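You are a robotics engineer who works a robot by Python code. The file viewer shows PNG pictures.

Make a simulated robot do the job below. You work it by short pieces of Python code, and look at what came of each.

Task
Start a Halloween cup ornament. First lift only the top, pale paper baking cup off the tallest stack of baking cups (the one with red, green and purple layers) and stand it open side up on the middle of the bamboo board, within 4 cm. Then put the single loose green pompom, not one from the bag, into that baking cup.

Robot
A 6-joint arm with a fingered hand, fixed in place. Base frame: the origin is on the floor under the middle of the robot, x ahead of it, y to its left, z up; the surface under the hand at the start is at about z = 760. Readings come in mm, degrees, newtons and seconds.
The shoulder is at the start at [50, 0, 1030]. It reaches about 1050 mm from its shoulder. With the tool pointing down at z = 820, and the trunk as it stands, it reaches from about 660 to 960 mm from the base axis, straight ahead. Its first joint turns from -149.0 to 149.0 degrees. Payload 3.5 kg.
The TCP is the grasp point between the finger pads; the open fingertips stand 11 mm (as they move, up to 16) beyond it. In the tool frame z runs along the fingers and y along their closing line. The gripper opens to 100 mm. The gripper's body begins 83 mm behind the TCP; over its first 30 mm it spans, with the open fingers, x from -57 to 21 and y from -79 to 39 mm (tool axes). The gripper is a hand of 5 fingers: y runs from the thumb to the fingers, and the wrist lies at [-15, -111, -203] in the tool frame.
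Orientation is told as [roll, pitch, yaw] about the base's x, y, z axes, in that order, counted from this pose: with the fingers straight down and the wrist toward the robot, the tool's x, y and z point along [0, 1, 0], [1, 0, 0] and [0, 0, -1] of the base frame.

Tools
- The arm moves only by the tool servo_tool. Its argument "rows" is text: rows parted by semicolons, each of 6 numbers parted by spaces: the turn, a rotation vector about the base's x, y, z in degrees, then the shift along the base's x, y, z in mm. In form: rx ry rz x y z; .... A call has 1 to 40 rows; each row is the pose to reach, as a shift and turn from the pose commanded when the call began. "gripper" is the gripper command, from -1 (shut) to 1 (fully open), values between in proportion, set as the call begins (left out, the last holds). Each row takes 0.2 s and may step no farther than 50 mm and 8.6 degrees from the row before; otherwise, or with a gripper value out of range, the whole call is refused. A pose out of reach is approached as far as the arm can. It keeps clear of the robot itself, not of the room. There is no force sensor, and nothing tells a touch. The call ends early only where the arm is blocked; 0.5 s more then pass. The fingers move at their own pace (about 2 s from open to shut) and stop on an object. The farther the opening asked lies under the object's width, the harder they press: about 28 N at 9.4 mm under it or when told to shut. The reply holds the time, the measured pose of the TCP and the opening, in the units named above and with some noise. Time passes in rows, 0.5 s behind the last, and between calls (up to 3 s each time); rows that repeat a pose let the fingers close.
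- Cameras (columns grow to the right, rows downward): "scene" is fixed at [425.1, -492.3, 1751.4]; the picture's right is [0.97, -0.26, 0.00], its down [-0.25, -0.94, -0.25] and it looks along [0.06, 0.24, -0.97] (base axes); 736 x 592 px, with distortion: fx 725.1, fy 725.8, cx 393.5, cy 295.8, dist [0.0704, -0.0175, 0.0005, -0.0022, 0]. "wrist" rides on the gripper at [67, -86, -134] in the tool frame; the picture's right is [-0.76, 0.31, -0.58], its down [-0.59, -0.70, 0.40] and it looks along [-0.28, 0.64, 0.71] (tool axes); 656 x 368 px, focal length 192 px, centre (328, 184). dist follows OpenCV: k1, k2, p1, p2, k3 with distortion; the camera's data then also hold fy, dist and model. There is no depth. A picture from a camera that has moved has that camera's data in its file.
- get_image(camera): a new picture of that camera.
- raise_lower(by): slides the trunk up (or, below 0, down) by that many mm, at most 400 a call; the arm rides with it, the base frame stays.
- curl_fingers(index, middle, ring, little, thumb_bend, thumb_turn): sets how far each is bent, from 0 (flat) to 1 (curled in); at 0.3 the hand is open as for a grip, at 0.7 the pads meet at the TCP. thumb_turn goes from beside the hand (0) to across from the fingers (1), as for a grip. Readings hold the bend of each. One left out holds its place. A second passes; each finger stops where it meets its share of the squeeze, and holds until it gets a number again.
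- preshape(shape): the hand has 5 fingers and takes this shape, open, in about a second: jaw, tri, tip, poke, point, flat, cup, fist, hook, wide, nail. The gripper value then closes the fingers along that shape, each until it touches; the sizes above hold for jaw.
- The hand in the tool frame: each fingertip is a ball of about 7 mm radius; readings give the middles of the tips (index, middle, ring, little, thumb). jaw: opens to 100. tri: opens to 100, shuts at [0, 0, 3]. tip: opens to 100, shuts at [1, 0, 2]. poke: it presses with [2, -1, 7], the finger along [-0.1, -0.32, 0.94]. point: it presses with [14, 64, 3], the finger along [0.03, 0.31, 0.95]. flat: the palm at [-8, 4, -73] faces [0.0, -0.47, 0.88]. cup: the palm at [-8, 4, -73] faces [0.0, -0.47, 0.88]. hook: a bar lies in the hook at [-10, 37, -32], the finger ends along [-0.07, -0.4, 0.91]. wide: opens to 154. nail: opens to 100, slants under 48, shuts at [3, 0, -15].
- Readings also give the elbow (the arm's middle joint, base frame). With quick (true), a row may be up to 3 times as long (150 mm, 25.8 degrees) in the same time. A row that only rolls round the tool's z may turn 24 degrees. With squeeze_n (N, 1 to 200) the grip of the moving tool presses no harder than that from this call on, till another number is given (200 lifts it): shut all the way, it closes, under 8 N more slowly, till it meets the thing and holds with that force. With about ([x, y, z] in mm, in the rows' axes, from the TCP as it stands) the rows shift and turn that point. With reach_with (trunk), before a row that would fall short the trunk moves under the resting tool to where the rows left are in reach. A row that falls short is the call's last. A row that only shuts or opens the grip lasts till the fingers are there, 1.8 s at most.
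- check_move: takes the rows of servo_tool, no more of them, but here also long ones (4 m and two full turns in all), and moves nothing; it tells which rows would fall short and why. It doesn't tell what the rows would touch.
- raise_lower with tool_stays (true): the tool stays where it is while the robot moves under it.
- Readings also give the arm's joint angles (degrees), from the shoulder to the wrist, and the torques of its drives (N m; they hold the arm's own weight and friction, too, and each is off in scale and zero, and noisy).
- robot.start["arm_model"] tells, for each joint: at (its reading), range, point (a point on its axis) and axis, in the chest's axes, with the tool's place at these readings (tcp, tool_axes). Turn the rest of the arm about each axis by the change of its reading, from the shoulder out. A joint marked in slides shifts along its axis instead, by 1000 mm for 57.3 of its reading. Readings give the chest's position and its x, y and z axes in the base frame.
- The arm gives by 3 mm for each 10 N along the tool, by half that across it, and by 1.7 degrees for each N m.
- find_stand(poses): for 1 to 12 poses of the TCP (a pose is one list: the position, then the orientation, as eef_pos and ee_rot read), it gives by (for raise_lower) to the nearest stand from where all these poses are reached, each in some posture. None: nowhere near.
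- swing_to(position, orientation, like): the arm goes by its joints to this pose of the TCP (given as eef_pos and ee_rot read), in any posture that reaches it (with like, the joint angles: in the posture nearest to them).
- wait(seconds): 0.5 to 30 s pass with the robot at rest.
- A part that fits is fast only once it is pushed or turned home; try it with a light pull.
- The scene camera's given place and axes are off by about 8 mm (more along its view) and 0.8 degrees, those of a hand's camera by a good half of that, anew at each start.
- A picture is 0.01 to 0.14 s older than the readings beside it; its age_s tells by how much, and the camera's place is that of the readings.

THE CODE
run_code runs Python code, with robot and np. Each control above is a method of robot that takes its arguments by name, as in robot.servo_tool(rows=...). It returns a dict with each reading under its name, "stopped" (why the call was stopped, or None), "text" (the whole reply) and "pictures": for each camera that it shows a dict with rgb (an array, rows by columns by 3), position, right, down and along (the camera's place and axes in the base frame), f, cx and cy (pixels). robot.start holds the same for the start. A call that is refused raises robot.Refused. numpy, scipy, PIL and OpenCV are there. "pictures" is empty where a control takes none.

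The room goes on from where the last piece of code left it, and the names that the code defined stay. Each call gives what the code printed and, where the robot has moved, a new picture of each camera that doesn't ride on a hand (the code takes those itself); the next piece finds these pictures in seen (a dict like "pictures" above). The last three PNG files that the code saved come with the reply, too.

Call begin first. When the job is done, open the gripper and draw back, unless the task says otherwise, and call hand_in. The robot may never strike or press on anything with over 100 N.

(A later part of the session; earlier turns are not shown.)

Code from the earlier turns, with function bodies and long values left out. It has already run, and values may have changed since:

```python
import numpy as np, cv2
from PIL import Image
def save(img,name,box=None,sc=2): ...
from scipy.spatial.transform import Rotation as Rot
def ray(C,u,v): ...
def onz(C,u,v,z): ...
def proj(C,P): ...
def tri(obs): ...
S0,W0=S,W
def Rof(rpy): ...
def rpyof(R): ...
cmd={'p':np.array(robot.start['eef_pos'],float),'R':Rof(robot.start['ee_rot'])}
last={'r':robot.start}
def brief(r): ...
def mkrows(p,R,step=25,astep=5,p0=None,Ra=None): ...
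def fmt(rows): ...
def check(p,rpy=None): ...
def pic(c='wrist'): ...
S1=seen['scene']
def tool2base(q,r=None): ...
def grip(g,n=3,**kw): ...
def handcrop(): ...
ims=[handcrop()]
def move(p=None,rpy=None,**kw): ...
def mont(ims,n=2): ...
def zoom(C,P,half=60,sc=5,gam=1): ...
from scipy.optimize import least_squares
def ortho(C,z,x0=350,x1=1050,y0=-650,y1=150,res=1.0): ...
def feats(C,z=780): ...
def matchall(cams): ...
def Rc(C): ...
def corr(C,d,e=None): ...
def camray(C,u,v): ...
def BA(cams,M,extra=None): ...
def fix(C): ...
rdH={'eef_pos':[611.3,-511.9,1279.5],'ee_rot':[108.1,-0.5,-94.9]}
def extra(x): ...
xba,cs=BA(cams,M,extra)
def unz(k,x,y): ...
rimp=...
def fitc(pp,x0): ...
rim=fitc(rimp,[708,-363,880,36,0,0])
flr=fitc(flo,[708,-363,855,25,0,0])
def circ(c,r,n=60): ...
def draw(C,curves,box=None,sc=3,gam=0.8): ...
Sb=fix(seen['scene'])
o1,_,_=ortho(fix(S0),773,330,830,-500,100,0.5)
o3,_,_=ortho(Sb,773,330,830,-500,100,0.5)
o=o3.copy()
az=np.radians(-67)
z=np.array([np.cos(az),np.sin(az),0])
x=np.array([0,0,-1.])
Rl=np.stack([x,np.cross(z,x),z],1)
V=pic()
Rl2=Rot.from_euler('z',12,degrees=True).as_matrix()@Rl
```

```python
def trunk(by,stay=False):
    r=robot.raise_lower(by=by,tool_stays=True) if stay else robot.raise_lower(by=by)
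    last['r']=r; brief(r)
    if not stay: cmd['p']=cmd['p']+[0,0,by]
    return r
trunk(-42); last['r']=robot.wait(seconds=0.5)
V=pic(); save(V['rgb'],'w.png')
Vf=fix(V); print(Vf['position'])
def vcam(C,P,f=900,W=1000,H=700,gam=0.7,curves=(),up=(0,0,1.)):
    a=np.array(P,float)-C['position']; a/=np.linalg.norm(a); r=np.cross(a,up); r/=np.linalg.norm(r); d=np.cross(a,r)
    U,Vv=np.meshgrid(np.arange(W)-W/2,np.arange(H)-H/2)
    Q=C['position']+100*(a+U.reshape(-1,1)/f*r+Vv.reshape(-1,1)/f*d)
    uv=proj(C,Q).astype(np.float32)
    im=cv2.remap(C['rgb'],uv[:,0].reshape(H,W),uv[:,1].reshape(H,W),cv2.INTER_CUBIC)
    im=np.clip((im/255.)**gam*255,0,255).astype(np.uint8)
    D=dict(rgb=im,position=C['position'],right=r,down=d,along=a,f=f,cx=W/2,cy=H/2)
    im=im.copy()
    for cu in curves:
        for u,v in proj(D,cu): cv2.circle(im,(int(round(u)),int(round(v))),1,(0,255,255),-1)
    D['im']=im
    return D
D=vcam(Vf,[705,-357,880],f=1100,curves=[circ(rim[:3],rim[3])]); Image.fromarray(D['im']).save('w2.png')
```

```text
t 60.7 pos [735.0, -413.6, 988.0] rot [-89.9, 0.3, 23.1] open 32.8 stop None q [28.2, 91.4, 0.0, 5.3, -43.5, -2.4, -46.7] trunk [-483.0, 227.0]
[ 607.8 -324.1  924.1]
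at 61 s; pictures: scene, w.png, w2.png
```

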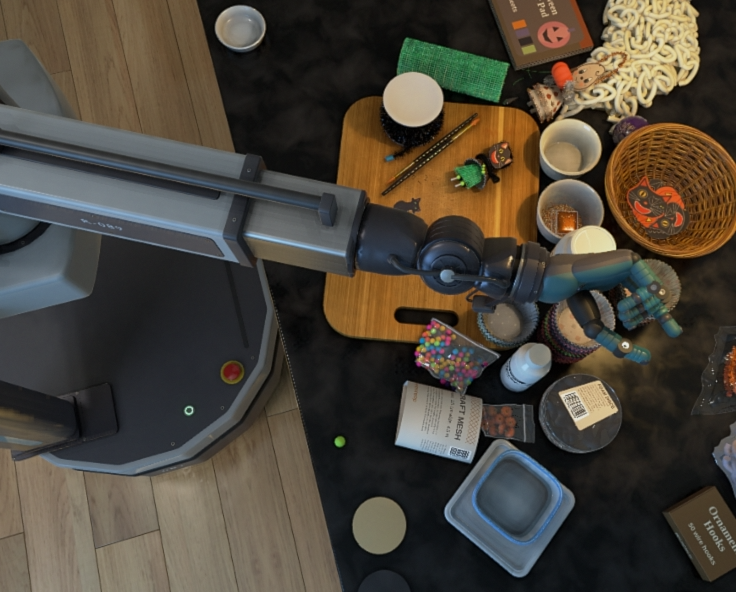

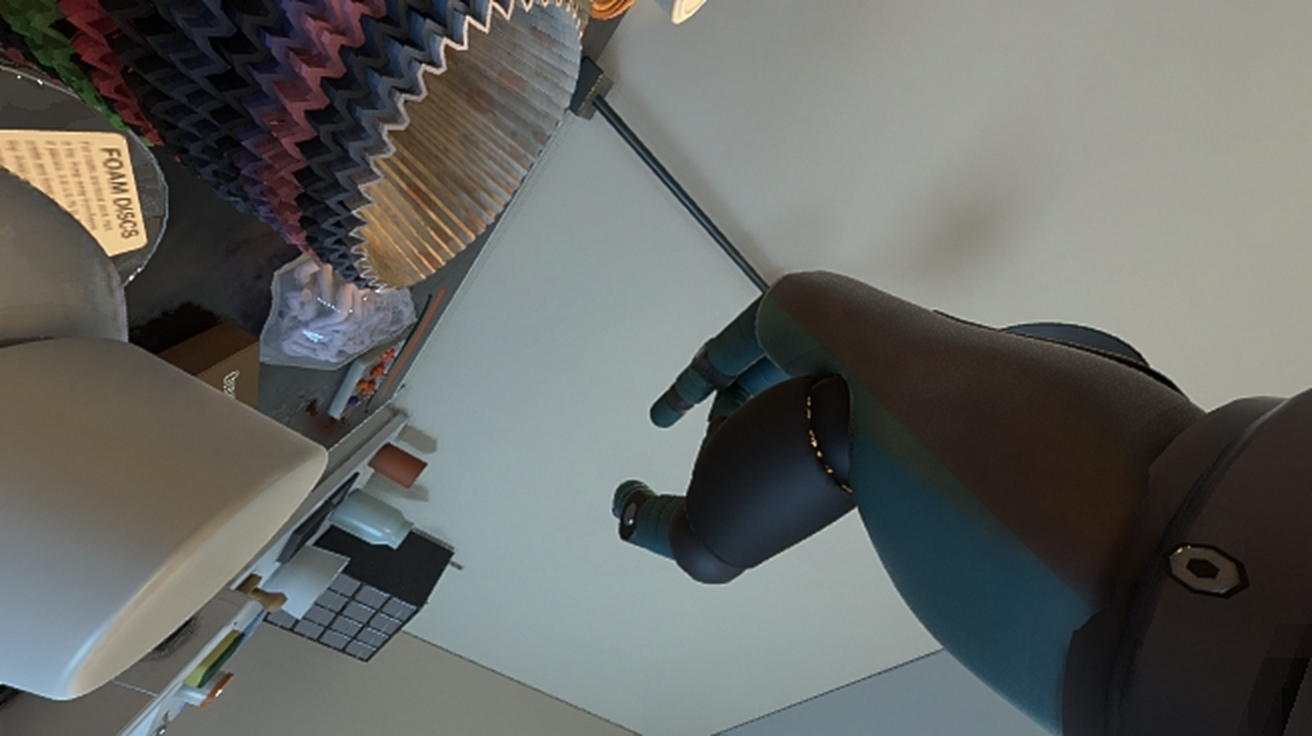

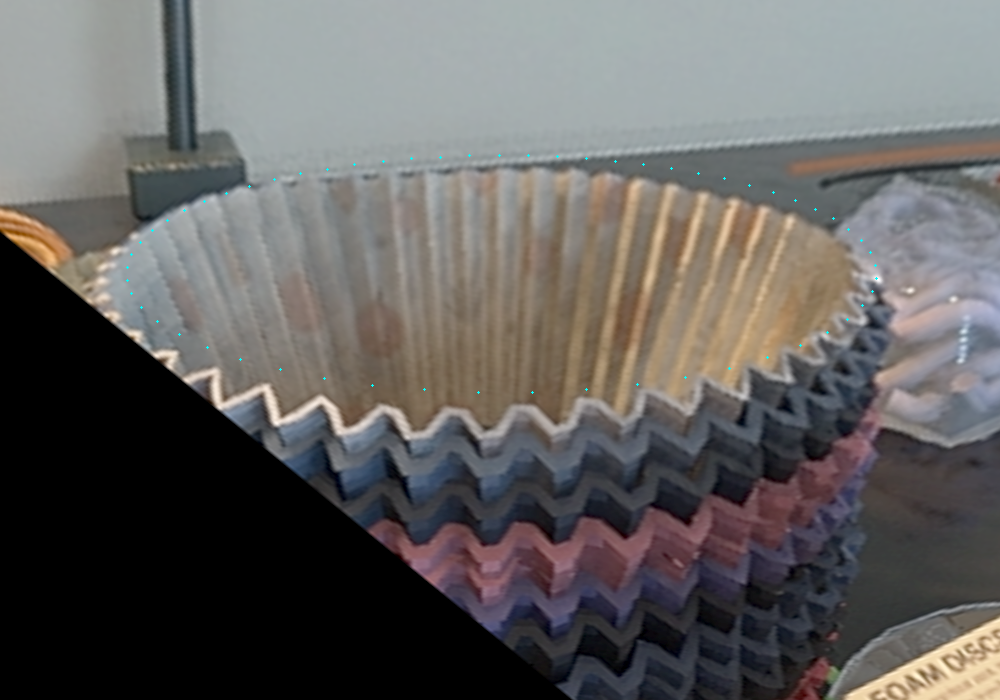

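```python
trunk(42)
move([735,-415,1100])
move([705,-357,1050],[0,0,-25])
# refit rim with the two close views
def rimfit(obs,x0):
    def res(x):
        n=np.array([x[4],x[5],1]);out=[]
        for C,L in obs:
            pts=circ([0,0,0],x[3],720); pts[:,2]=-(pts[:,0]*x[4]+pts[:,1]*x[5]); pts+=x[:3]
            dd=pts-C['position']; rr=np.linalg.norm(dd,axis=1); dd/=rr[:,None]
            for p in L:
                d=ray(C,*p); e=np.linalg.norm(np.cross(dd,d),axis=1)*rr; out.append(e.min())
        return out
    o=least_squares(res,x0,loss='soft_l1',diff_step=None,x_scale=[1,1,1,1,.03,.03]); print(o.x[:4],'tilt deg',np.degrees(o.x[4:]),'rms',np.sqrt(np.mean(o.fun**2))); return o.x
obs=[(cs[4+k],[unz(k,*p) for p in L]) for k,L in rimp.items()]
obs.append((D,[(100,290),(150,225),(250,185),(400,175),(550,170),(700,192),(800,222),(868,285),(820,345),(720,390),(610,412),(490,425),(360,420),(240,395),(150,350)]))
obs.append((cs[9],[(x/5+59.6,y/5+199.6) for x,y in [(325,800),(370,680),(440,585),(540,490),(640,437),(740,430),(840,455),(920,510),(975,610),(1000,720),(990,820)]]))
rim2=rimfit(obs,rim)
for g in (-0.4,-0.7,-0.55,-0.45,-0.35):
    r=grip(g,n=2,squeeze_n=3); print(g,r['opening'],r['bend'],r['fingertips'][0],r['fingertips'][4])
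print(robot.find_stand(poses=[[705,-357,874,0,0,-25],[705,-357,960,0,0,-25],[594,-152,788,0,0,-25],[594,-152,960,0,0,-25]])['text'])
print(robot.find_stand(poses=[[382,-409,765,0,0,-45],[382,-409,900,0,0,-45],[594,-152,790,0,0,-25]])['text'])
```

```text
t 62.3 pos [736.4, -413.5, 1027.9] rot [-89.8, 0.4, 23.1] open 32.8 stop None q [28.2, 91.4, 0.0, 5.3, -43.6, -2.4, -46.6] trunk [-525.0, 185.0]
t 63.4 pos [735.5, -413.9, 1099.4] rot [-89.8, 0.4, 23.2] open 32.8 stop None q [28.2, 98.4, 0.0, 5.7, -10.7, -9.0, -79.6] trunk [-525.0, 185.0]
t 67.8 pos [705.0, -355.0, 1048.8] rot [0.3, 0.0, -24.5] open 32.8 stop None q [30.5, 109.1, 0.0, 11.1, 4.0, -72.3, -5.8] trunk [-525.0, 185.0]
[ 706.  -357.1  890.1   35.4] tilt deg [-0.5 -0.7] rms 0.7803268834879092
-0.4 32.8 [0.58, 0.91, 0.94, 0.96, 0.58, 1.0] [-0.5, 22.1, 3.7] [0.1, -22.8, 3.0]
-0.7 19.6 [0.64, 0.91, 0.94, 0.96, 0.64, 1.0] [1.5, 15.3, 2.7] [-0.3, -15.2, 3.2]
-0.55 21.5 [0.59, 0.91, 0.94, 0.96, 0.61, 1.0] [-0.4, 17.8, 4.1] [0.5, -19.5, 3.3]
-0.45 25.6 [0.57, 0.91, 0.94, 0.96, 0.59, 1.0] [0.0, 20.5, 3.4] [0.1, -22.0, 3.5]
-0.35 28.3 [0.55, 0.91, 0.94, 0.96, 0.57, 1.0] [-0.4, 23.6, 3.3] [0.3, -24.1, 2.8]
by: -300.0
by: -300.0
at 77 s; pictures: scene
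```

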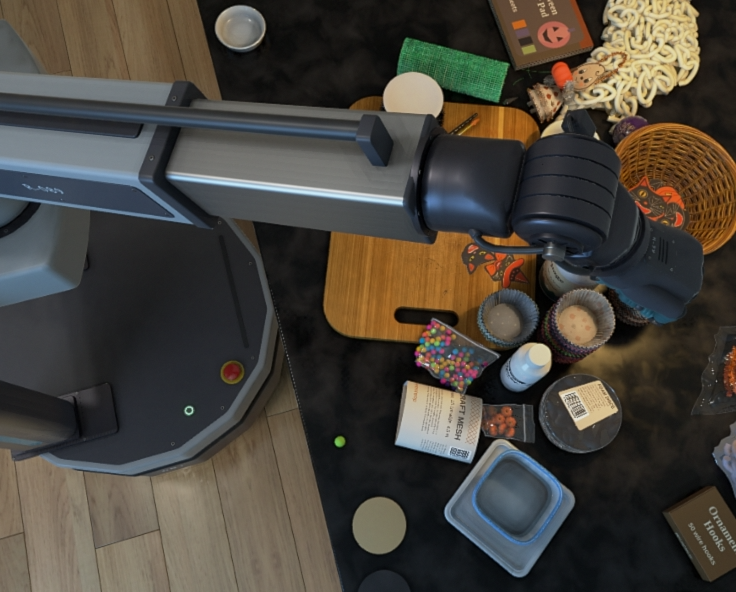

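```python
def curl(**kw):
    r=robot.curl_fingers(**kw); last['r']=r; return r
def tips(r): return '%s open %.1f bend %s idx %s thb %s sep %.1f'%(r['shape'],r['opening'],r['bend'],r['fingertips'][0],r['fingertips'][4],r['fingertips'][0][1]-r['fingertips'][4][1])
r=grip(-0.85,n=3); print(tips(r))
free={}
for b in (0.68,0.66,0.64,0.62,0.61,0.60,0.59,0.58,0.57,0.56,0.55,0.54,0.53,0.52):
    r=curl(index=b,thumb_bend=b); free[b]=(r,pic()); print(b,tips(r))
```

```text
tip open 7.5 bend [0.68, 0.91, 0.94, 0.96, 0.68, 1.0] idx [1.4, 10.4, 1.3] thb [0.9, -11.9, 2.7] sep 22.3
0.68 fingers open 5.9 bend [0.68, 0.91, 0.94, 0.96, 0.68, 1.0] idx [1.8, 9.7, 1.8] thb [-0.4, -11.4, 2.6] sep 21.1
0.66 fingers open 9.7 bend [0.66, 0.91, 0.94, 0.96, 0.67, 1.0] idx [3.0, 11.3, 2.4] thb [-0.8, -12.4, 3.2] sep 23.7
0.64 fingers open 13.7 bend [0.65, 0.91, 0.94, 0.96, 0.65, 1.0] idx [5.2, 13.3, 2.1] thb [0.2, -14.5, 3.6] sep 27.8
0.62 fingers open 19.9 bend [0.64, 0.91, 0.94, 0.96, 0.63, 1.0] idx [6.0, 16.2, 4.3] thb [-0.5, -17.9, 3.7] sep 34.1
0.61 fingers open 22.2 bend [0.63, 0.91, 0.94, 0.96, 0.62, 1.0] idx [5.6, 16.7, 4.8] thb [-1.0, -18.8, 2.7] sep 35.5
0.6 fingers open 24.1 bend [0.61, 0.91, 0.94, 0.96, 0.61, 1.0] idx [5.4, 18.5, 4.4] thb [-1.3, -20.0, 3.0] sep 38.5
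0.59 fingers open 26.8 bend [0.6, 0.91, 0.94, 0.96, 0.59, 1.0] idx [6.4, 19.6, 4.1] thb [-1.4, -21.4, 2.4] sep 41.0
0.58 fingers open 32.6 bend [0.58, 0.91, 0.94, 0.96, 0.58, 1.0] idx [7.0, 23.1, 3.7] thb [-1.7, -24.3, 3.1] sep 47.4
0.57 fingers open 34.2 bend [0.57, 0.91, 0.94, 0.96, 0.57, 1.0] idx [5.4, 24.5, 3.2] thb [-0.6, -25.5, 3.6] sep 50.0
0.56 fingers open 34.2 bend [0.57, 0.91, 0.94, 0.96, 0.57, 1.0] idx [5.4, 24.5, 3.2] thb [-0.6, -25.5, 3.6] sep 50.0
0.55 fingers open 37.4 bend [0.55, 0.91, 0.94, 0.96, 0.56, 1.0] idx [5.1, 26.1, 4.0] thb [-1.8, -26.0, 2.4] sep 52.1
0.54 fingers open 39.4 bend [0.55, 0.91, 0.94, 0.96, 0.55, 1.0] idx [6.2, 26.4, 4.1] thb [-1.7, -26.6, 2.7] sep 53.0
0.53 fingers open 42.0 bend [0.54, 0.91, 0.94, 0.96, 0.53, 1.0] idx [5.8, 28.4, 4.0] thb [-1.8, -29.4, 3.2] sep 57.8
0.52 fingers open 43.8 bend [0.53, 0.91, 0.94, 0.96, 0.53, 1.0] idx [5.4, 29.4, 3.9] thb [-2.1, -29.7, 2.7] sep 59.1
at 92 s; pictures: scene
```

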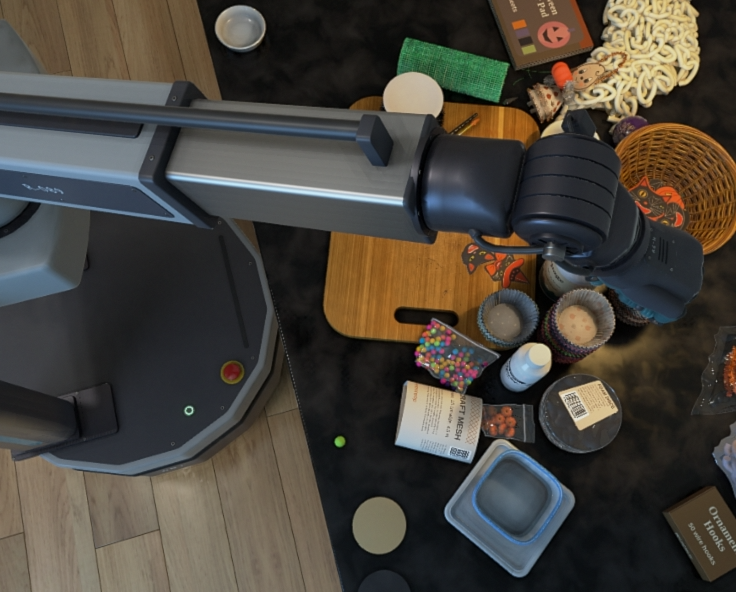

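```python
Sf=fix(S0)
def rect(im,xt):
    ys,zs=np.meshgrid(np.arange(-60,60,0.2),np.arange(-70,25,0.2))
    q=np.stack([np.full(ys.size,xt),ys.ravel(),zs.ravel()],1)
    uv=proj(Sf,tool2base(q,rdH))+[1.0,0.4]
    mx=((uv[:,0]-520+.5)*2.5-.5).reshape(ys.shape).astype(np.float32); my=((uv[:,1]-320+.5)*2.5-.5).reshape(ys.shape).astype(np.float32)
    o=cv2.remap(im,mx,my,cv2.INTER_CUBIC)
    f=lambda y,z:(int((y+60)*5),int((z+70)*5))
    for s in (-1,1): cv2.line(o,f(s*34.5,-15),f(s*24,16),(255,255,0),1)
    cv2.line(o,f(-24,16),f(24,16),(255,255,0),1)
    for z in range(-60,21,10): cv2.line(o,f(-2,z),f(2,z),(255,255,255),1)
    return o
Image.fromarray(mont([rect(ims[k],2) for k in (2,3,4,5)])).save('h.png')
```

```text
at 92 s; pictures: h.png
```

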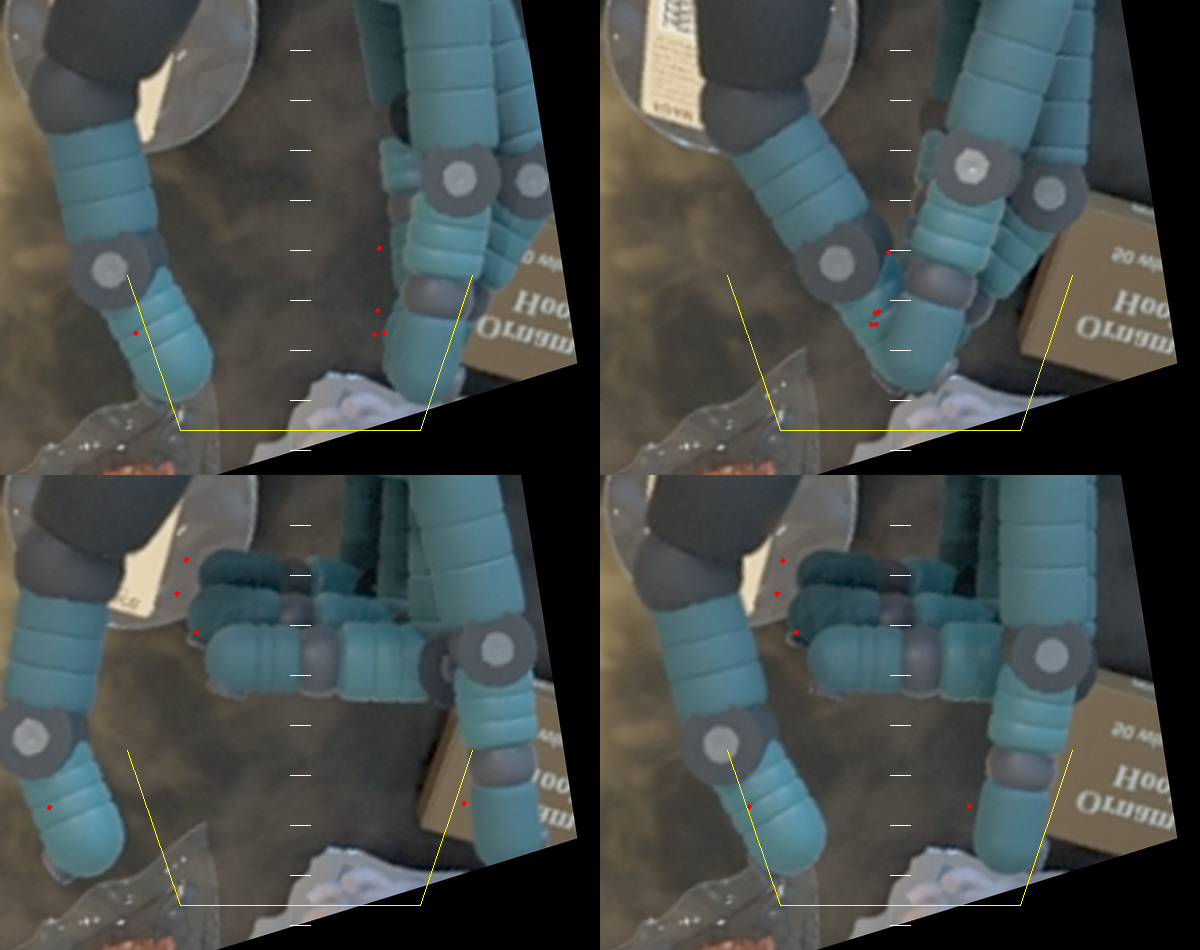

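```python
r=curl(index=0.66,thumb_bend=0.66); print(tips(r))
Rg=Rof([0,10,-25]); CC=np.array([705.8,-357.2])
off=Rg@np.array([2.5,-0.5,0]); pg=np.r_[CC-off[:2],877]; print(pg)
def meas(n=3):
    L=[robot.wait(seconds=0.5) for _ in range(n)]; last['r']=L[-1]
    return np.mean([r['eef_pos'] for r in L],0),np.mean([r['ee_rot'] for r in L],0)
move([pg[0],pg[1],960],Rg); check(pg)
move([pg[0],pg[1],912],step=10); print(meas())
def look(name='w.png',P=None,curves=(),f=1300,gam=0.75):
    C=fix(pic()); P=cmd['p'] if P is None else P
    r=last['r']; D=vcam(C,P,f=f,W=900,H=800,gam=gam,curves=curves); Image.fromarray(D['im']).save(name); return C,D
r=last['r']; tp=tool2base([r['fingertips'][0],r['fingertips'][4]]); print(tp,tp.mean(0))
C,D=look(P=[706,-357,890],curves=[circ(rim2[:3],rim2[3]),circ([705.5,-357,859.5],24),tp])
```

```text
fingers open 28.3 bend [0.55, 0.91, 0.94, 0.96, 0.63, 1.0] idx [7.1, 25.3, 3.8] thb [0.1, -17.2, 2.3] sep 42.5
[ 705.2 -359.7  877. ]
t 95.0 pos [705.1, -359.1, 958.6] rot [0.5, 9.9, -24.6] open 19.9 stop None q [30.5, 102.3, 0.0, 12.1, 3.1, -75.3, -5.8] trunk [-525.0, 185.0]
every row is in reach
fingertips at the last pose, as now bent (base frame): [[728.0, -360.0, 869.0], [696.0, -364.0, 910.0], [687.0, -376.0, 919.0], [685.0, -385.0, 927.0], [694.0, -353.0, 875.0]]
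t 96.5 pos [705.8, -358.2, 910.5] rot [0.5, 9.9, -24.6] open 17.1 stop None q [30.5, 98.3, 0.0, 11.5, 3.2, -71.3, -6.0] trunk [-525.0, 185.0]
(array([ 705.8, -358.1,  910.8]), array([  0.5,   9.9, -24.6]))
[[ 721.1 -356.2  903.9]
 [ 693.9 -352.1  909.7]] [ 707.5 -354.2  906.8]
at 98 s; pictures: scene, w.png
```

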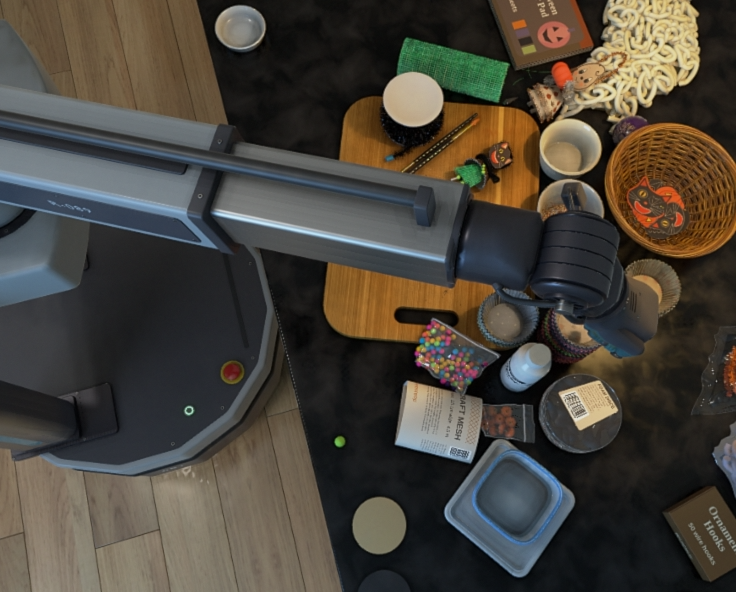

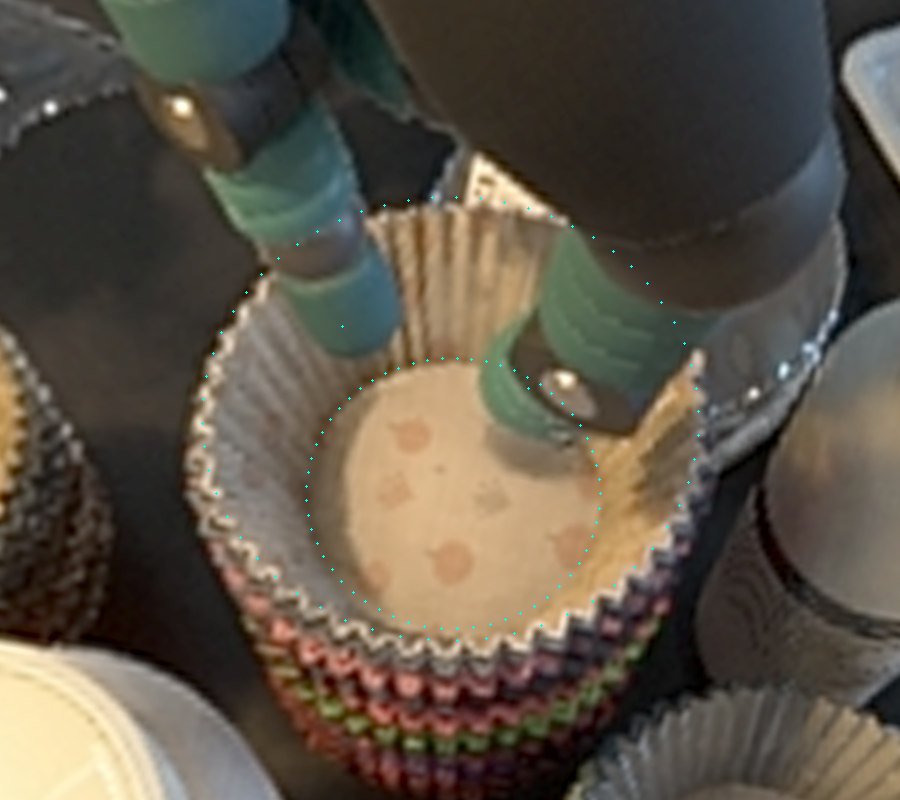

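```python
print(tips(last['r']))
pg2=cmd['p']+[-1.2,-2.3,0]
move([pg2[0],pg2[1],893],step=5); print(meas(2))
move([pg2[0],pg2[1],879],step=3); print(meas(2))
r=last['r']; print(tips(r)); tp=tool2base([r['fingertips'][0],r['fingertips'][4]]); print(tp,tp.mean(0))
cur=[circ(rim2[:3],rim2[3]),circ([705.5,-357,859.5],24)]
C,D=look(P=[706,-357,880],curves=cur+[tp]); Cin=C
```

```text
fingers open 13.5 bend [0.64, 0.91, 0.94, 0.96, 0.66, 1.0] idx [8.0, 14.1, 4.6] thb [0.5, -12.9, 3.4] sep 27.0
t 99.0 pos [705.6, -360.5, 892.4] rot [0.5, 9.9, -24.6] open 11.0 stop None q [30.7, 96.7, 0.0, 11.4, 3.3, -69.7, -6.4] trunk [-525.0, 185.0]
(array([ 705.6, -360.4,  892.7]), array([  0.5,   9.9, -24.6]))
t 101.3 pos [704.1, -362.2, 878.8] rot [0.5, 9.9, -24.6] open 11.0 stop None q [30.7, 95.6, 0.0, 11.3, 3.3, -68.6, -6.4] trunk [-525.0, 185.0]
(array([ 704.1, -362.1,  878.8]), array([  0.5,   9.9, -24.6]))
fingers open 11.0 bend [0.66, 0.91, 0.94, 0.96, 0.66, 1.0] idx [6.1, 11.0, 3.1] thb [0.5, -12.9, 3.4] sep 23.9
[[ 716.  -360.8  873.9]
 [ 692.2 -356.1  877.7]] [ 704.1 -358.5  875.8]
at 102 s; pictures: scene, w.png
```

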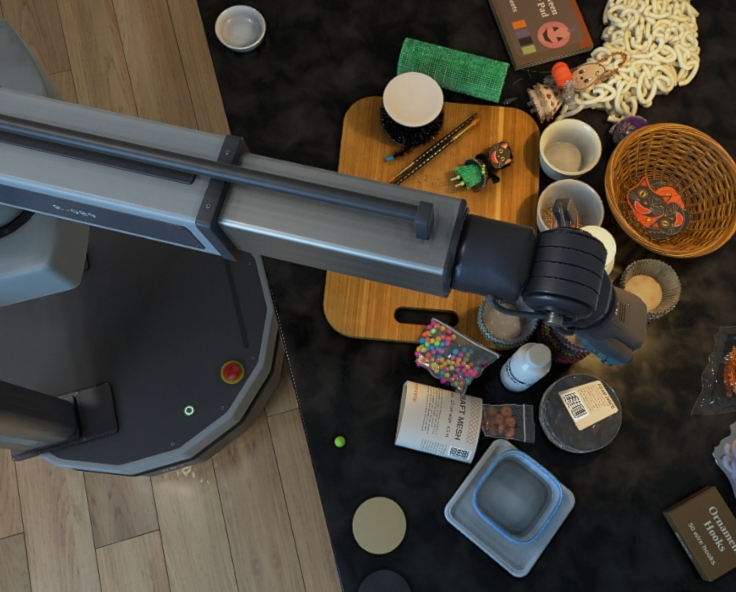

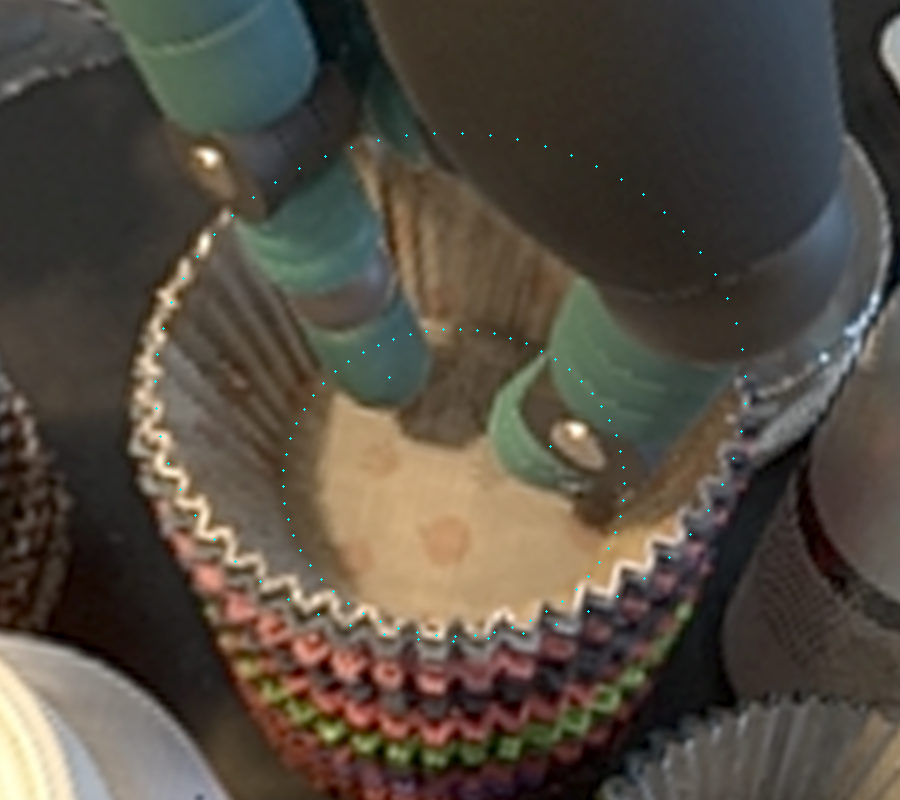

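```python
move(cmd['p']+[1.2,1.5,-1.5],step=1.5); print(meas(2))
sh=[]
def snap():
    C=fix(pic()); sh.append(C); return C
snap()
for b in (0.64,0.62,0.61,0.60,0.59):
    r=curl(index=b,thumb_bend=b); print(b,tips(r),r['eef_pos']); snap()
Image.fromarray(mont([vcam(c,[706,-357,880],f=750,W=520,H=480,curves=cur)['im'] for c in sh],3)).save('w.png')
```

```text
t 103.0 pos [704.6, -360.0, 876.7] rot [0.5, 9.9, -24.6] open 11.0 stop None q [30.5, 95.5, 0.0, 11.3, 3.3, -68.5, -6.3] trunk [-525.0, 185.0]
(array([ 704.5, -360. ,  876.7]), array([  0.5,   9.9, -24.6]))
0.64 fingers open 15.4 bend [0.64, 0.91, 0.94, 0.96, 0.64, 1.0] idx [6.1, 13.2, 4.2] thb [-1.3, -14.6, 3.3] sep 27.8 [704.5, -360.0, 876.7]
0.62 fingers open 19.7 bend [0.64, 0.91, 0.94, 0.96, 0.62, 1.0] idx [6.0, 16.1, 4.2] thb [-1.8, -18.9, 3.2] sep 35.0 [704.5, -360.0, 876.7]
0.61 fingers open 22.3 bend [0.62, 0.91, 0.94, 0.96, 0.61, 1.0] idx [7.3, 18.4, 4.5] thb [-0.5, -18.9, 3.2] sep 37.3 [704.5, -360.0, 876.7]
0.6 fingers open 22.4 bend [0.64, 0.91, 0.94, 0.96, 0.59, 1.0] idx [6.2, 16.6, 3.1] thb [-0.4, -19.9, 2.1] sep 36.5 [704.5, -360.0, 876.7]
0.59 fingers open 22.0 bend [0.66, 0.91, 0.94, 0.96, 0.58, 1.0] idx [5.0, 16.2, 2.8] thb [-0.2, -20.6, 2.3] sep 36.8 [704.6, -360.0, 876.8]
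at 109 s; pictures: scene, w.png
```

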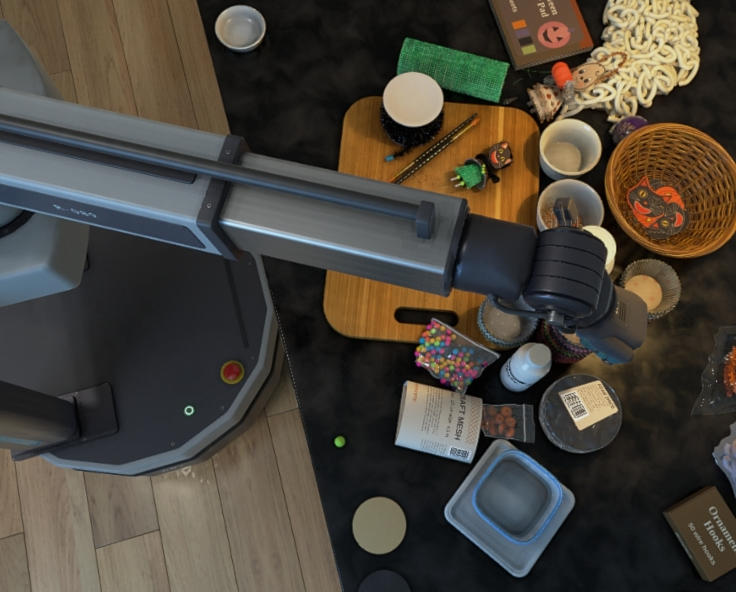

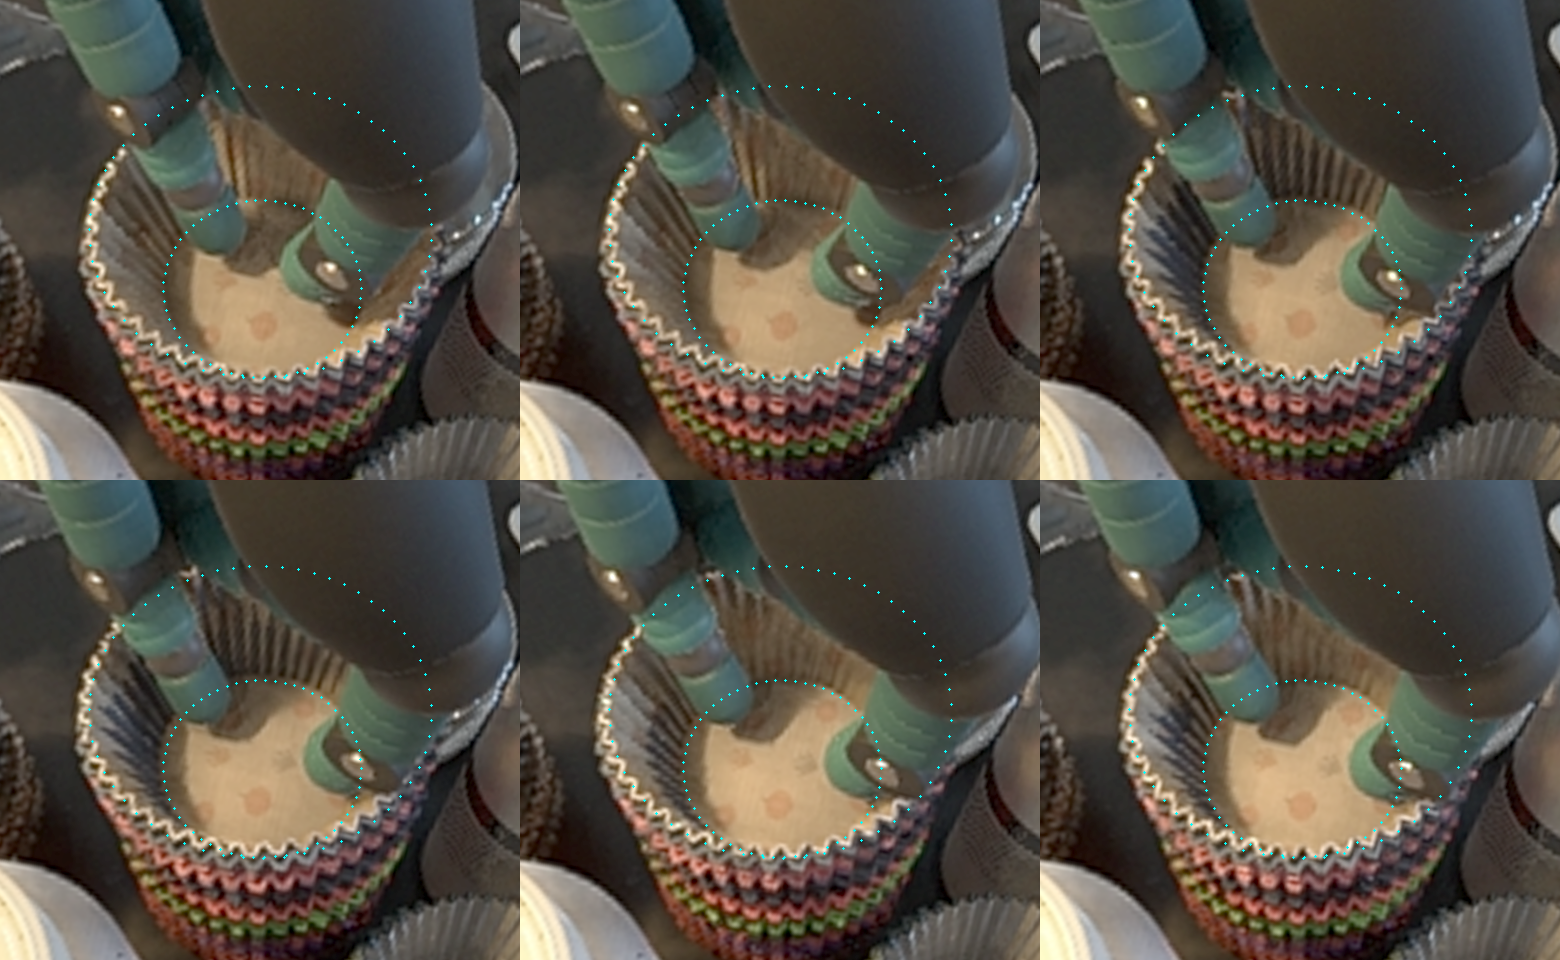

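```python
sh=[sh[-1]]
for dz in (4,6):
    r=move(cmd['p']+[0,0,dz],step=1.5); print(tips(r)); snap()
Image.fromarray(mont([vcam(c,[706,-357,880],f=750,W=520,H=600,curves=cur)['im'] for c in sh],3)).save('w.png')
```

```text
t 110.4 pos [706.8, -359.7, 881.5] rot [0.5, 9.9, -24.6] open 24.0 stop None q [30.5, 95.8, 0.0, 11.4, 3.2, -68.8, -6.2] trunk [-525.0, 185.0]
fingers open 24.0 bend [0.64, 0.91, 0.94, 0.96, 0.59, 1.0] idx [6.6, 16.8, 3.5] thb [-0.2, -20.6, 2.3] sep 37.4
t 111.7 pos [704.0, -359.1, 887.7] rot [0.5, 9.9, -24.6] open 24.4 stop None q [30.5, 96.3, 0.0, 11.4, 3.2, -69.3, -6.2] trunk [-525.0, 185.0]
fingers open 24.4 bend [0.65, 0.91, 0.94, 0.96, 0.6, 1.0] idx [6.6, 16.8, 3.5] thb [-0.5, -22.5, 3.2] sep 39.3
at 112 s; pictures: scene, w.png
```

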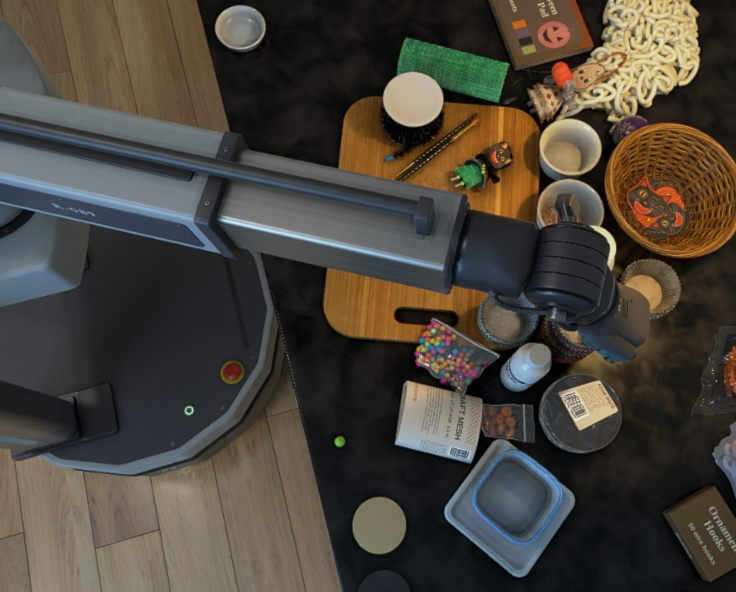

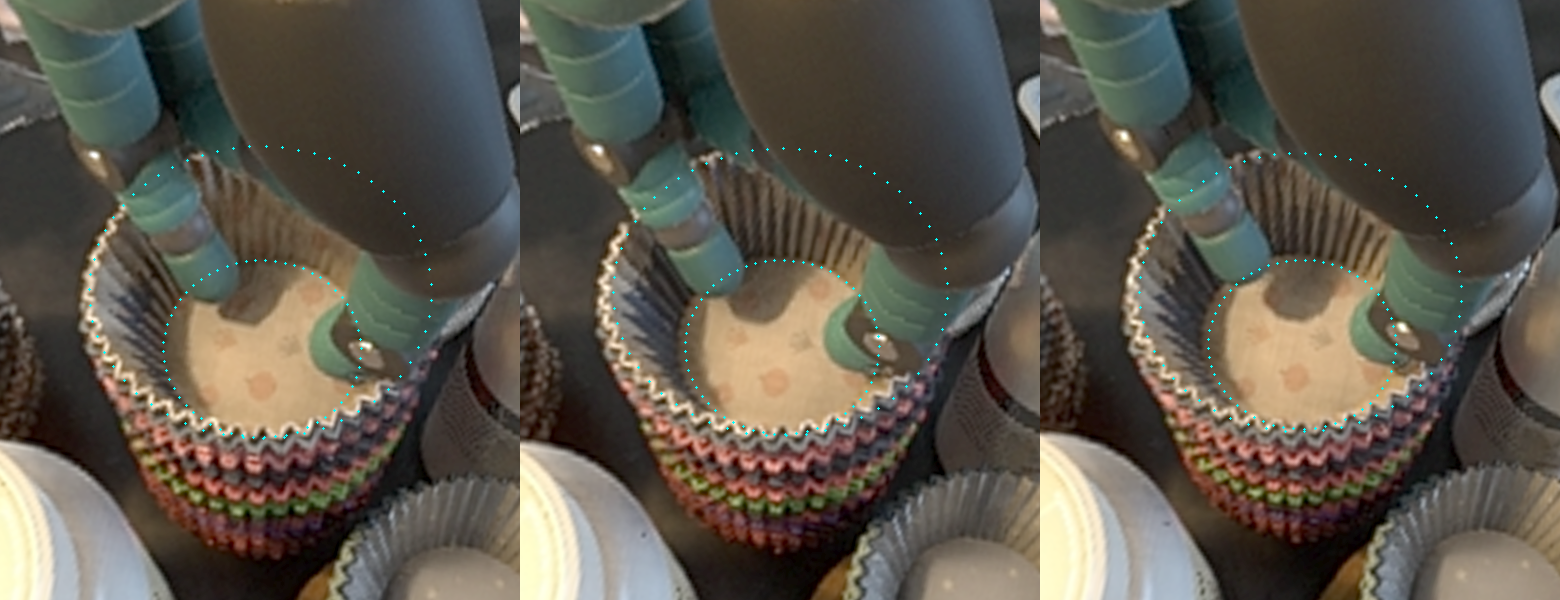

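```python
sh=[sh[-1]]
for kw in (dict(index=0.59),dict(index=0.58),dict(index=0.57)):
    r=curl(**kw); print(kw,tips(r)); snap()
print(r['text'])
Image.fromarray(mont([vcam(c,[706,-357,880],f=1000,W=700,H=600,curves=cur)['im'] for c in sh],2)).save('w.png')
```

```text
{'index': 0.59} fingers open 24.5 bend [0.65, 0.91, 0.94, 0.96, 0.6, 1.0] idx [6.6, 16.8, 3.5] thb [-0.5, -22.5, 3.2] sep 39.3
{'index': 0.58} fingers open 29.3 bend [0.59, 0.91, 0.94, 0.96, 0.6, 1.0] idx [6.4, 21.9, 3.2] thb [-0.5, -22.5, 3.2] sep 44.4
{'index': 0.57} fingers open 29.8 bend [0.58, 0.91, 0.94, 0.96, 0.6, 1.0] idx [5.4, 22.8, 3.3] thb [-0.5, -22.5, 3.2] sep 45.3
time_s: 114.9
eef_pos: [703.9, -359.1, 887.6]
ee_rot: [0.5, 9.9, -24.6]
opening: 29.8
shape: fingers
bend: [0.58, 0.91, 0.94, 0.96, 0.6, 1.0]
fingertips: [[5.4, 22.8, 3.3], [-9.2, -12.1, -32.2], [-23.9, -17.3, -41.0], [-33.3, -15.3, -48.2], [-0.5, -22.5, 3.2]]
joint angles: [30.5, 96.3, 0.0, 11.4, 3.2, -69.3, -6.2]
joint torques: [-1.15, 25.58, 0.33, 2.41, -0.07, 0.67, 0.2]
elbow: [543.8, -291.4, 1094.0]
trunk travel left (down, up): [-525.0, 185.0]
chest position: [-0.7, -0.8, 1031.5]
chest axes: [[1.0, 0.0, 0.0006], [0.0, 1.0, 0.0001], [-0.0006, -0.0001, 1.0]]
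at 115 s; pictures: scene, w.png
```

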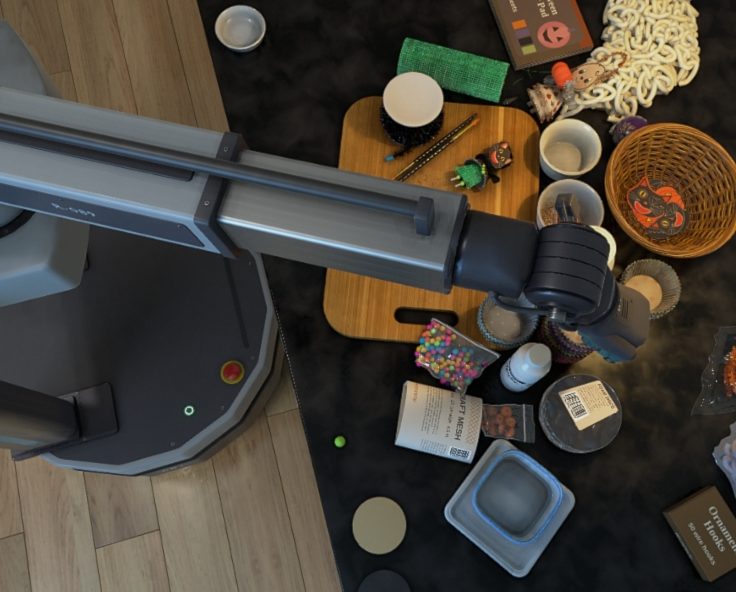

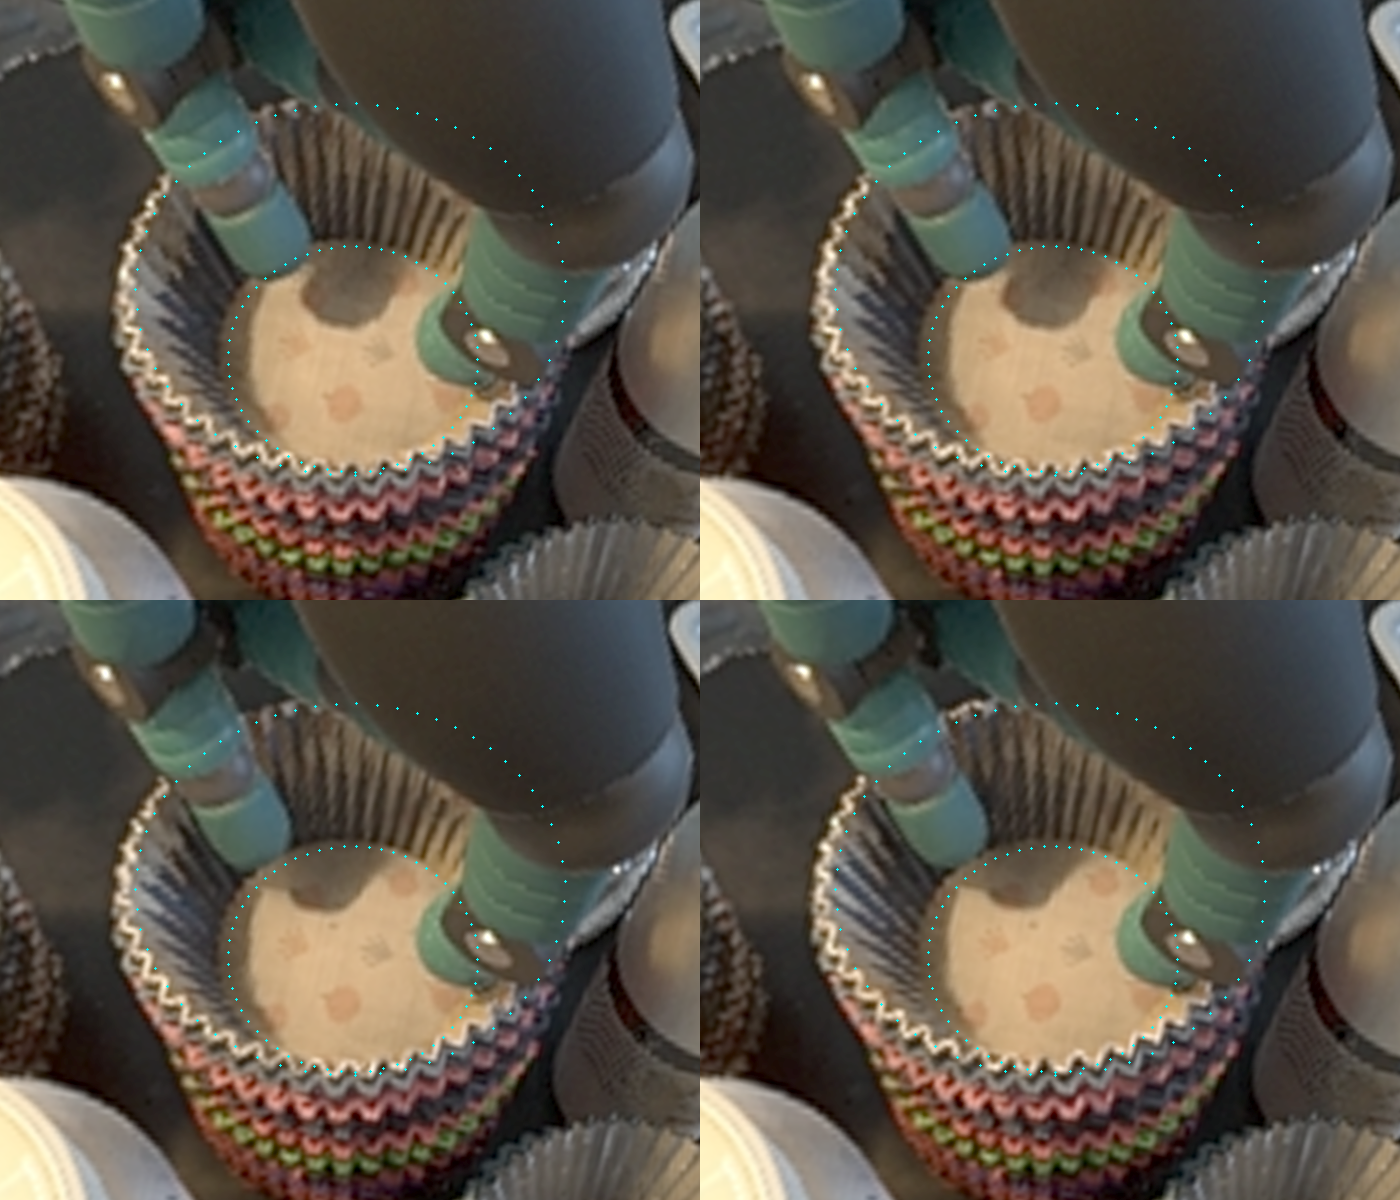

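```python
r=curl(index=0.64,thumb_bend=0.64); r=robot.wait(seconds=2.5); last['r']=r; print(tips(r))
move(cmd['p']+[0,0,-9.5],step=2); print(meas(1))
sh=[]; snap()
for b in (0.61,0.59,0.58,0.57,0.56):
    r=curl(index=b,thumb_bend=b); print(b,tips(r),r['eef_pos']); snap()
Image.fromarray(mont([vcam(c,[706,-357,880],f=750,W=520,H=480,curves=cur)['im'] for c in sh],3)).save('w.png')
```

```text
fingers open 15.1 bend [0.64, 0.91, 0.94, 0.96, 0.65, 1.0] idx [5.9, 14.0, 4.4] thb [1.0, -16.1, 2.7] sep 30.1
t 120.1 pos [706.3, -359.4, 876.8] rot [0.5, 9.9, -24.6] open 16.1 stop None q [30.5, 95.5, 0.0, 11.4, 3.3, -68.5, -6.3] trunk [-525.0, 185.0]
(array([ 706.3, -359.4,  876.7]), array([  0.5,   9.9, -24.6]))
0.61 fingers open 21.9 bend [0.6, 0.91, 0.94, 0.96, 0.62, 1.0] idx [6.0, 17.3, 4.8] thb [0.0, -19.4, 3.0] sep 36.7 [706.3, -359.4, 876.7]
0.59 fingers open 25.3 bend [0.6, 0.91, 0.94, 0.96, 0.6, 1.0] idx [5.4, 19.4, 3.8] thb [-0.5, -22.1, 3.1] sep 41.5 [706.3, -359.4, 876.8]
0.58 fingers open 24.3 bend [0.65, 0.91, 0.94, 0.96, 0.57, 1.0] idx [5.9, 16.2, 3.4] thb [0.0, -23.3, 2.1] sep 39.5 [706.3, -359.4, 876.9]
0.57 fingers open 22.9 bend [0.67, 0.91, 0.94, 0.96, 0.55, 1.0] idx [4.6, 13.9, 2.6] thb [0.0, -23.3, 2.1] sep 37.2 [706.3, -359.4, 877.0]
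0.56 fingers open 22.5 bend [0.67, 0.91, 0.94, 0.96, 0.55, 1.0] idx [5.1, 13.8, 2.5] thb [0.0, -23.3, 2.1] sep 37.1 [706.3, -359.4, 876.9]
at 126 s; pictures: scene, w.png
```

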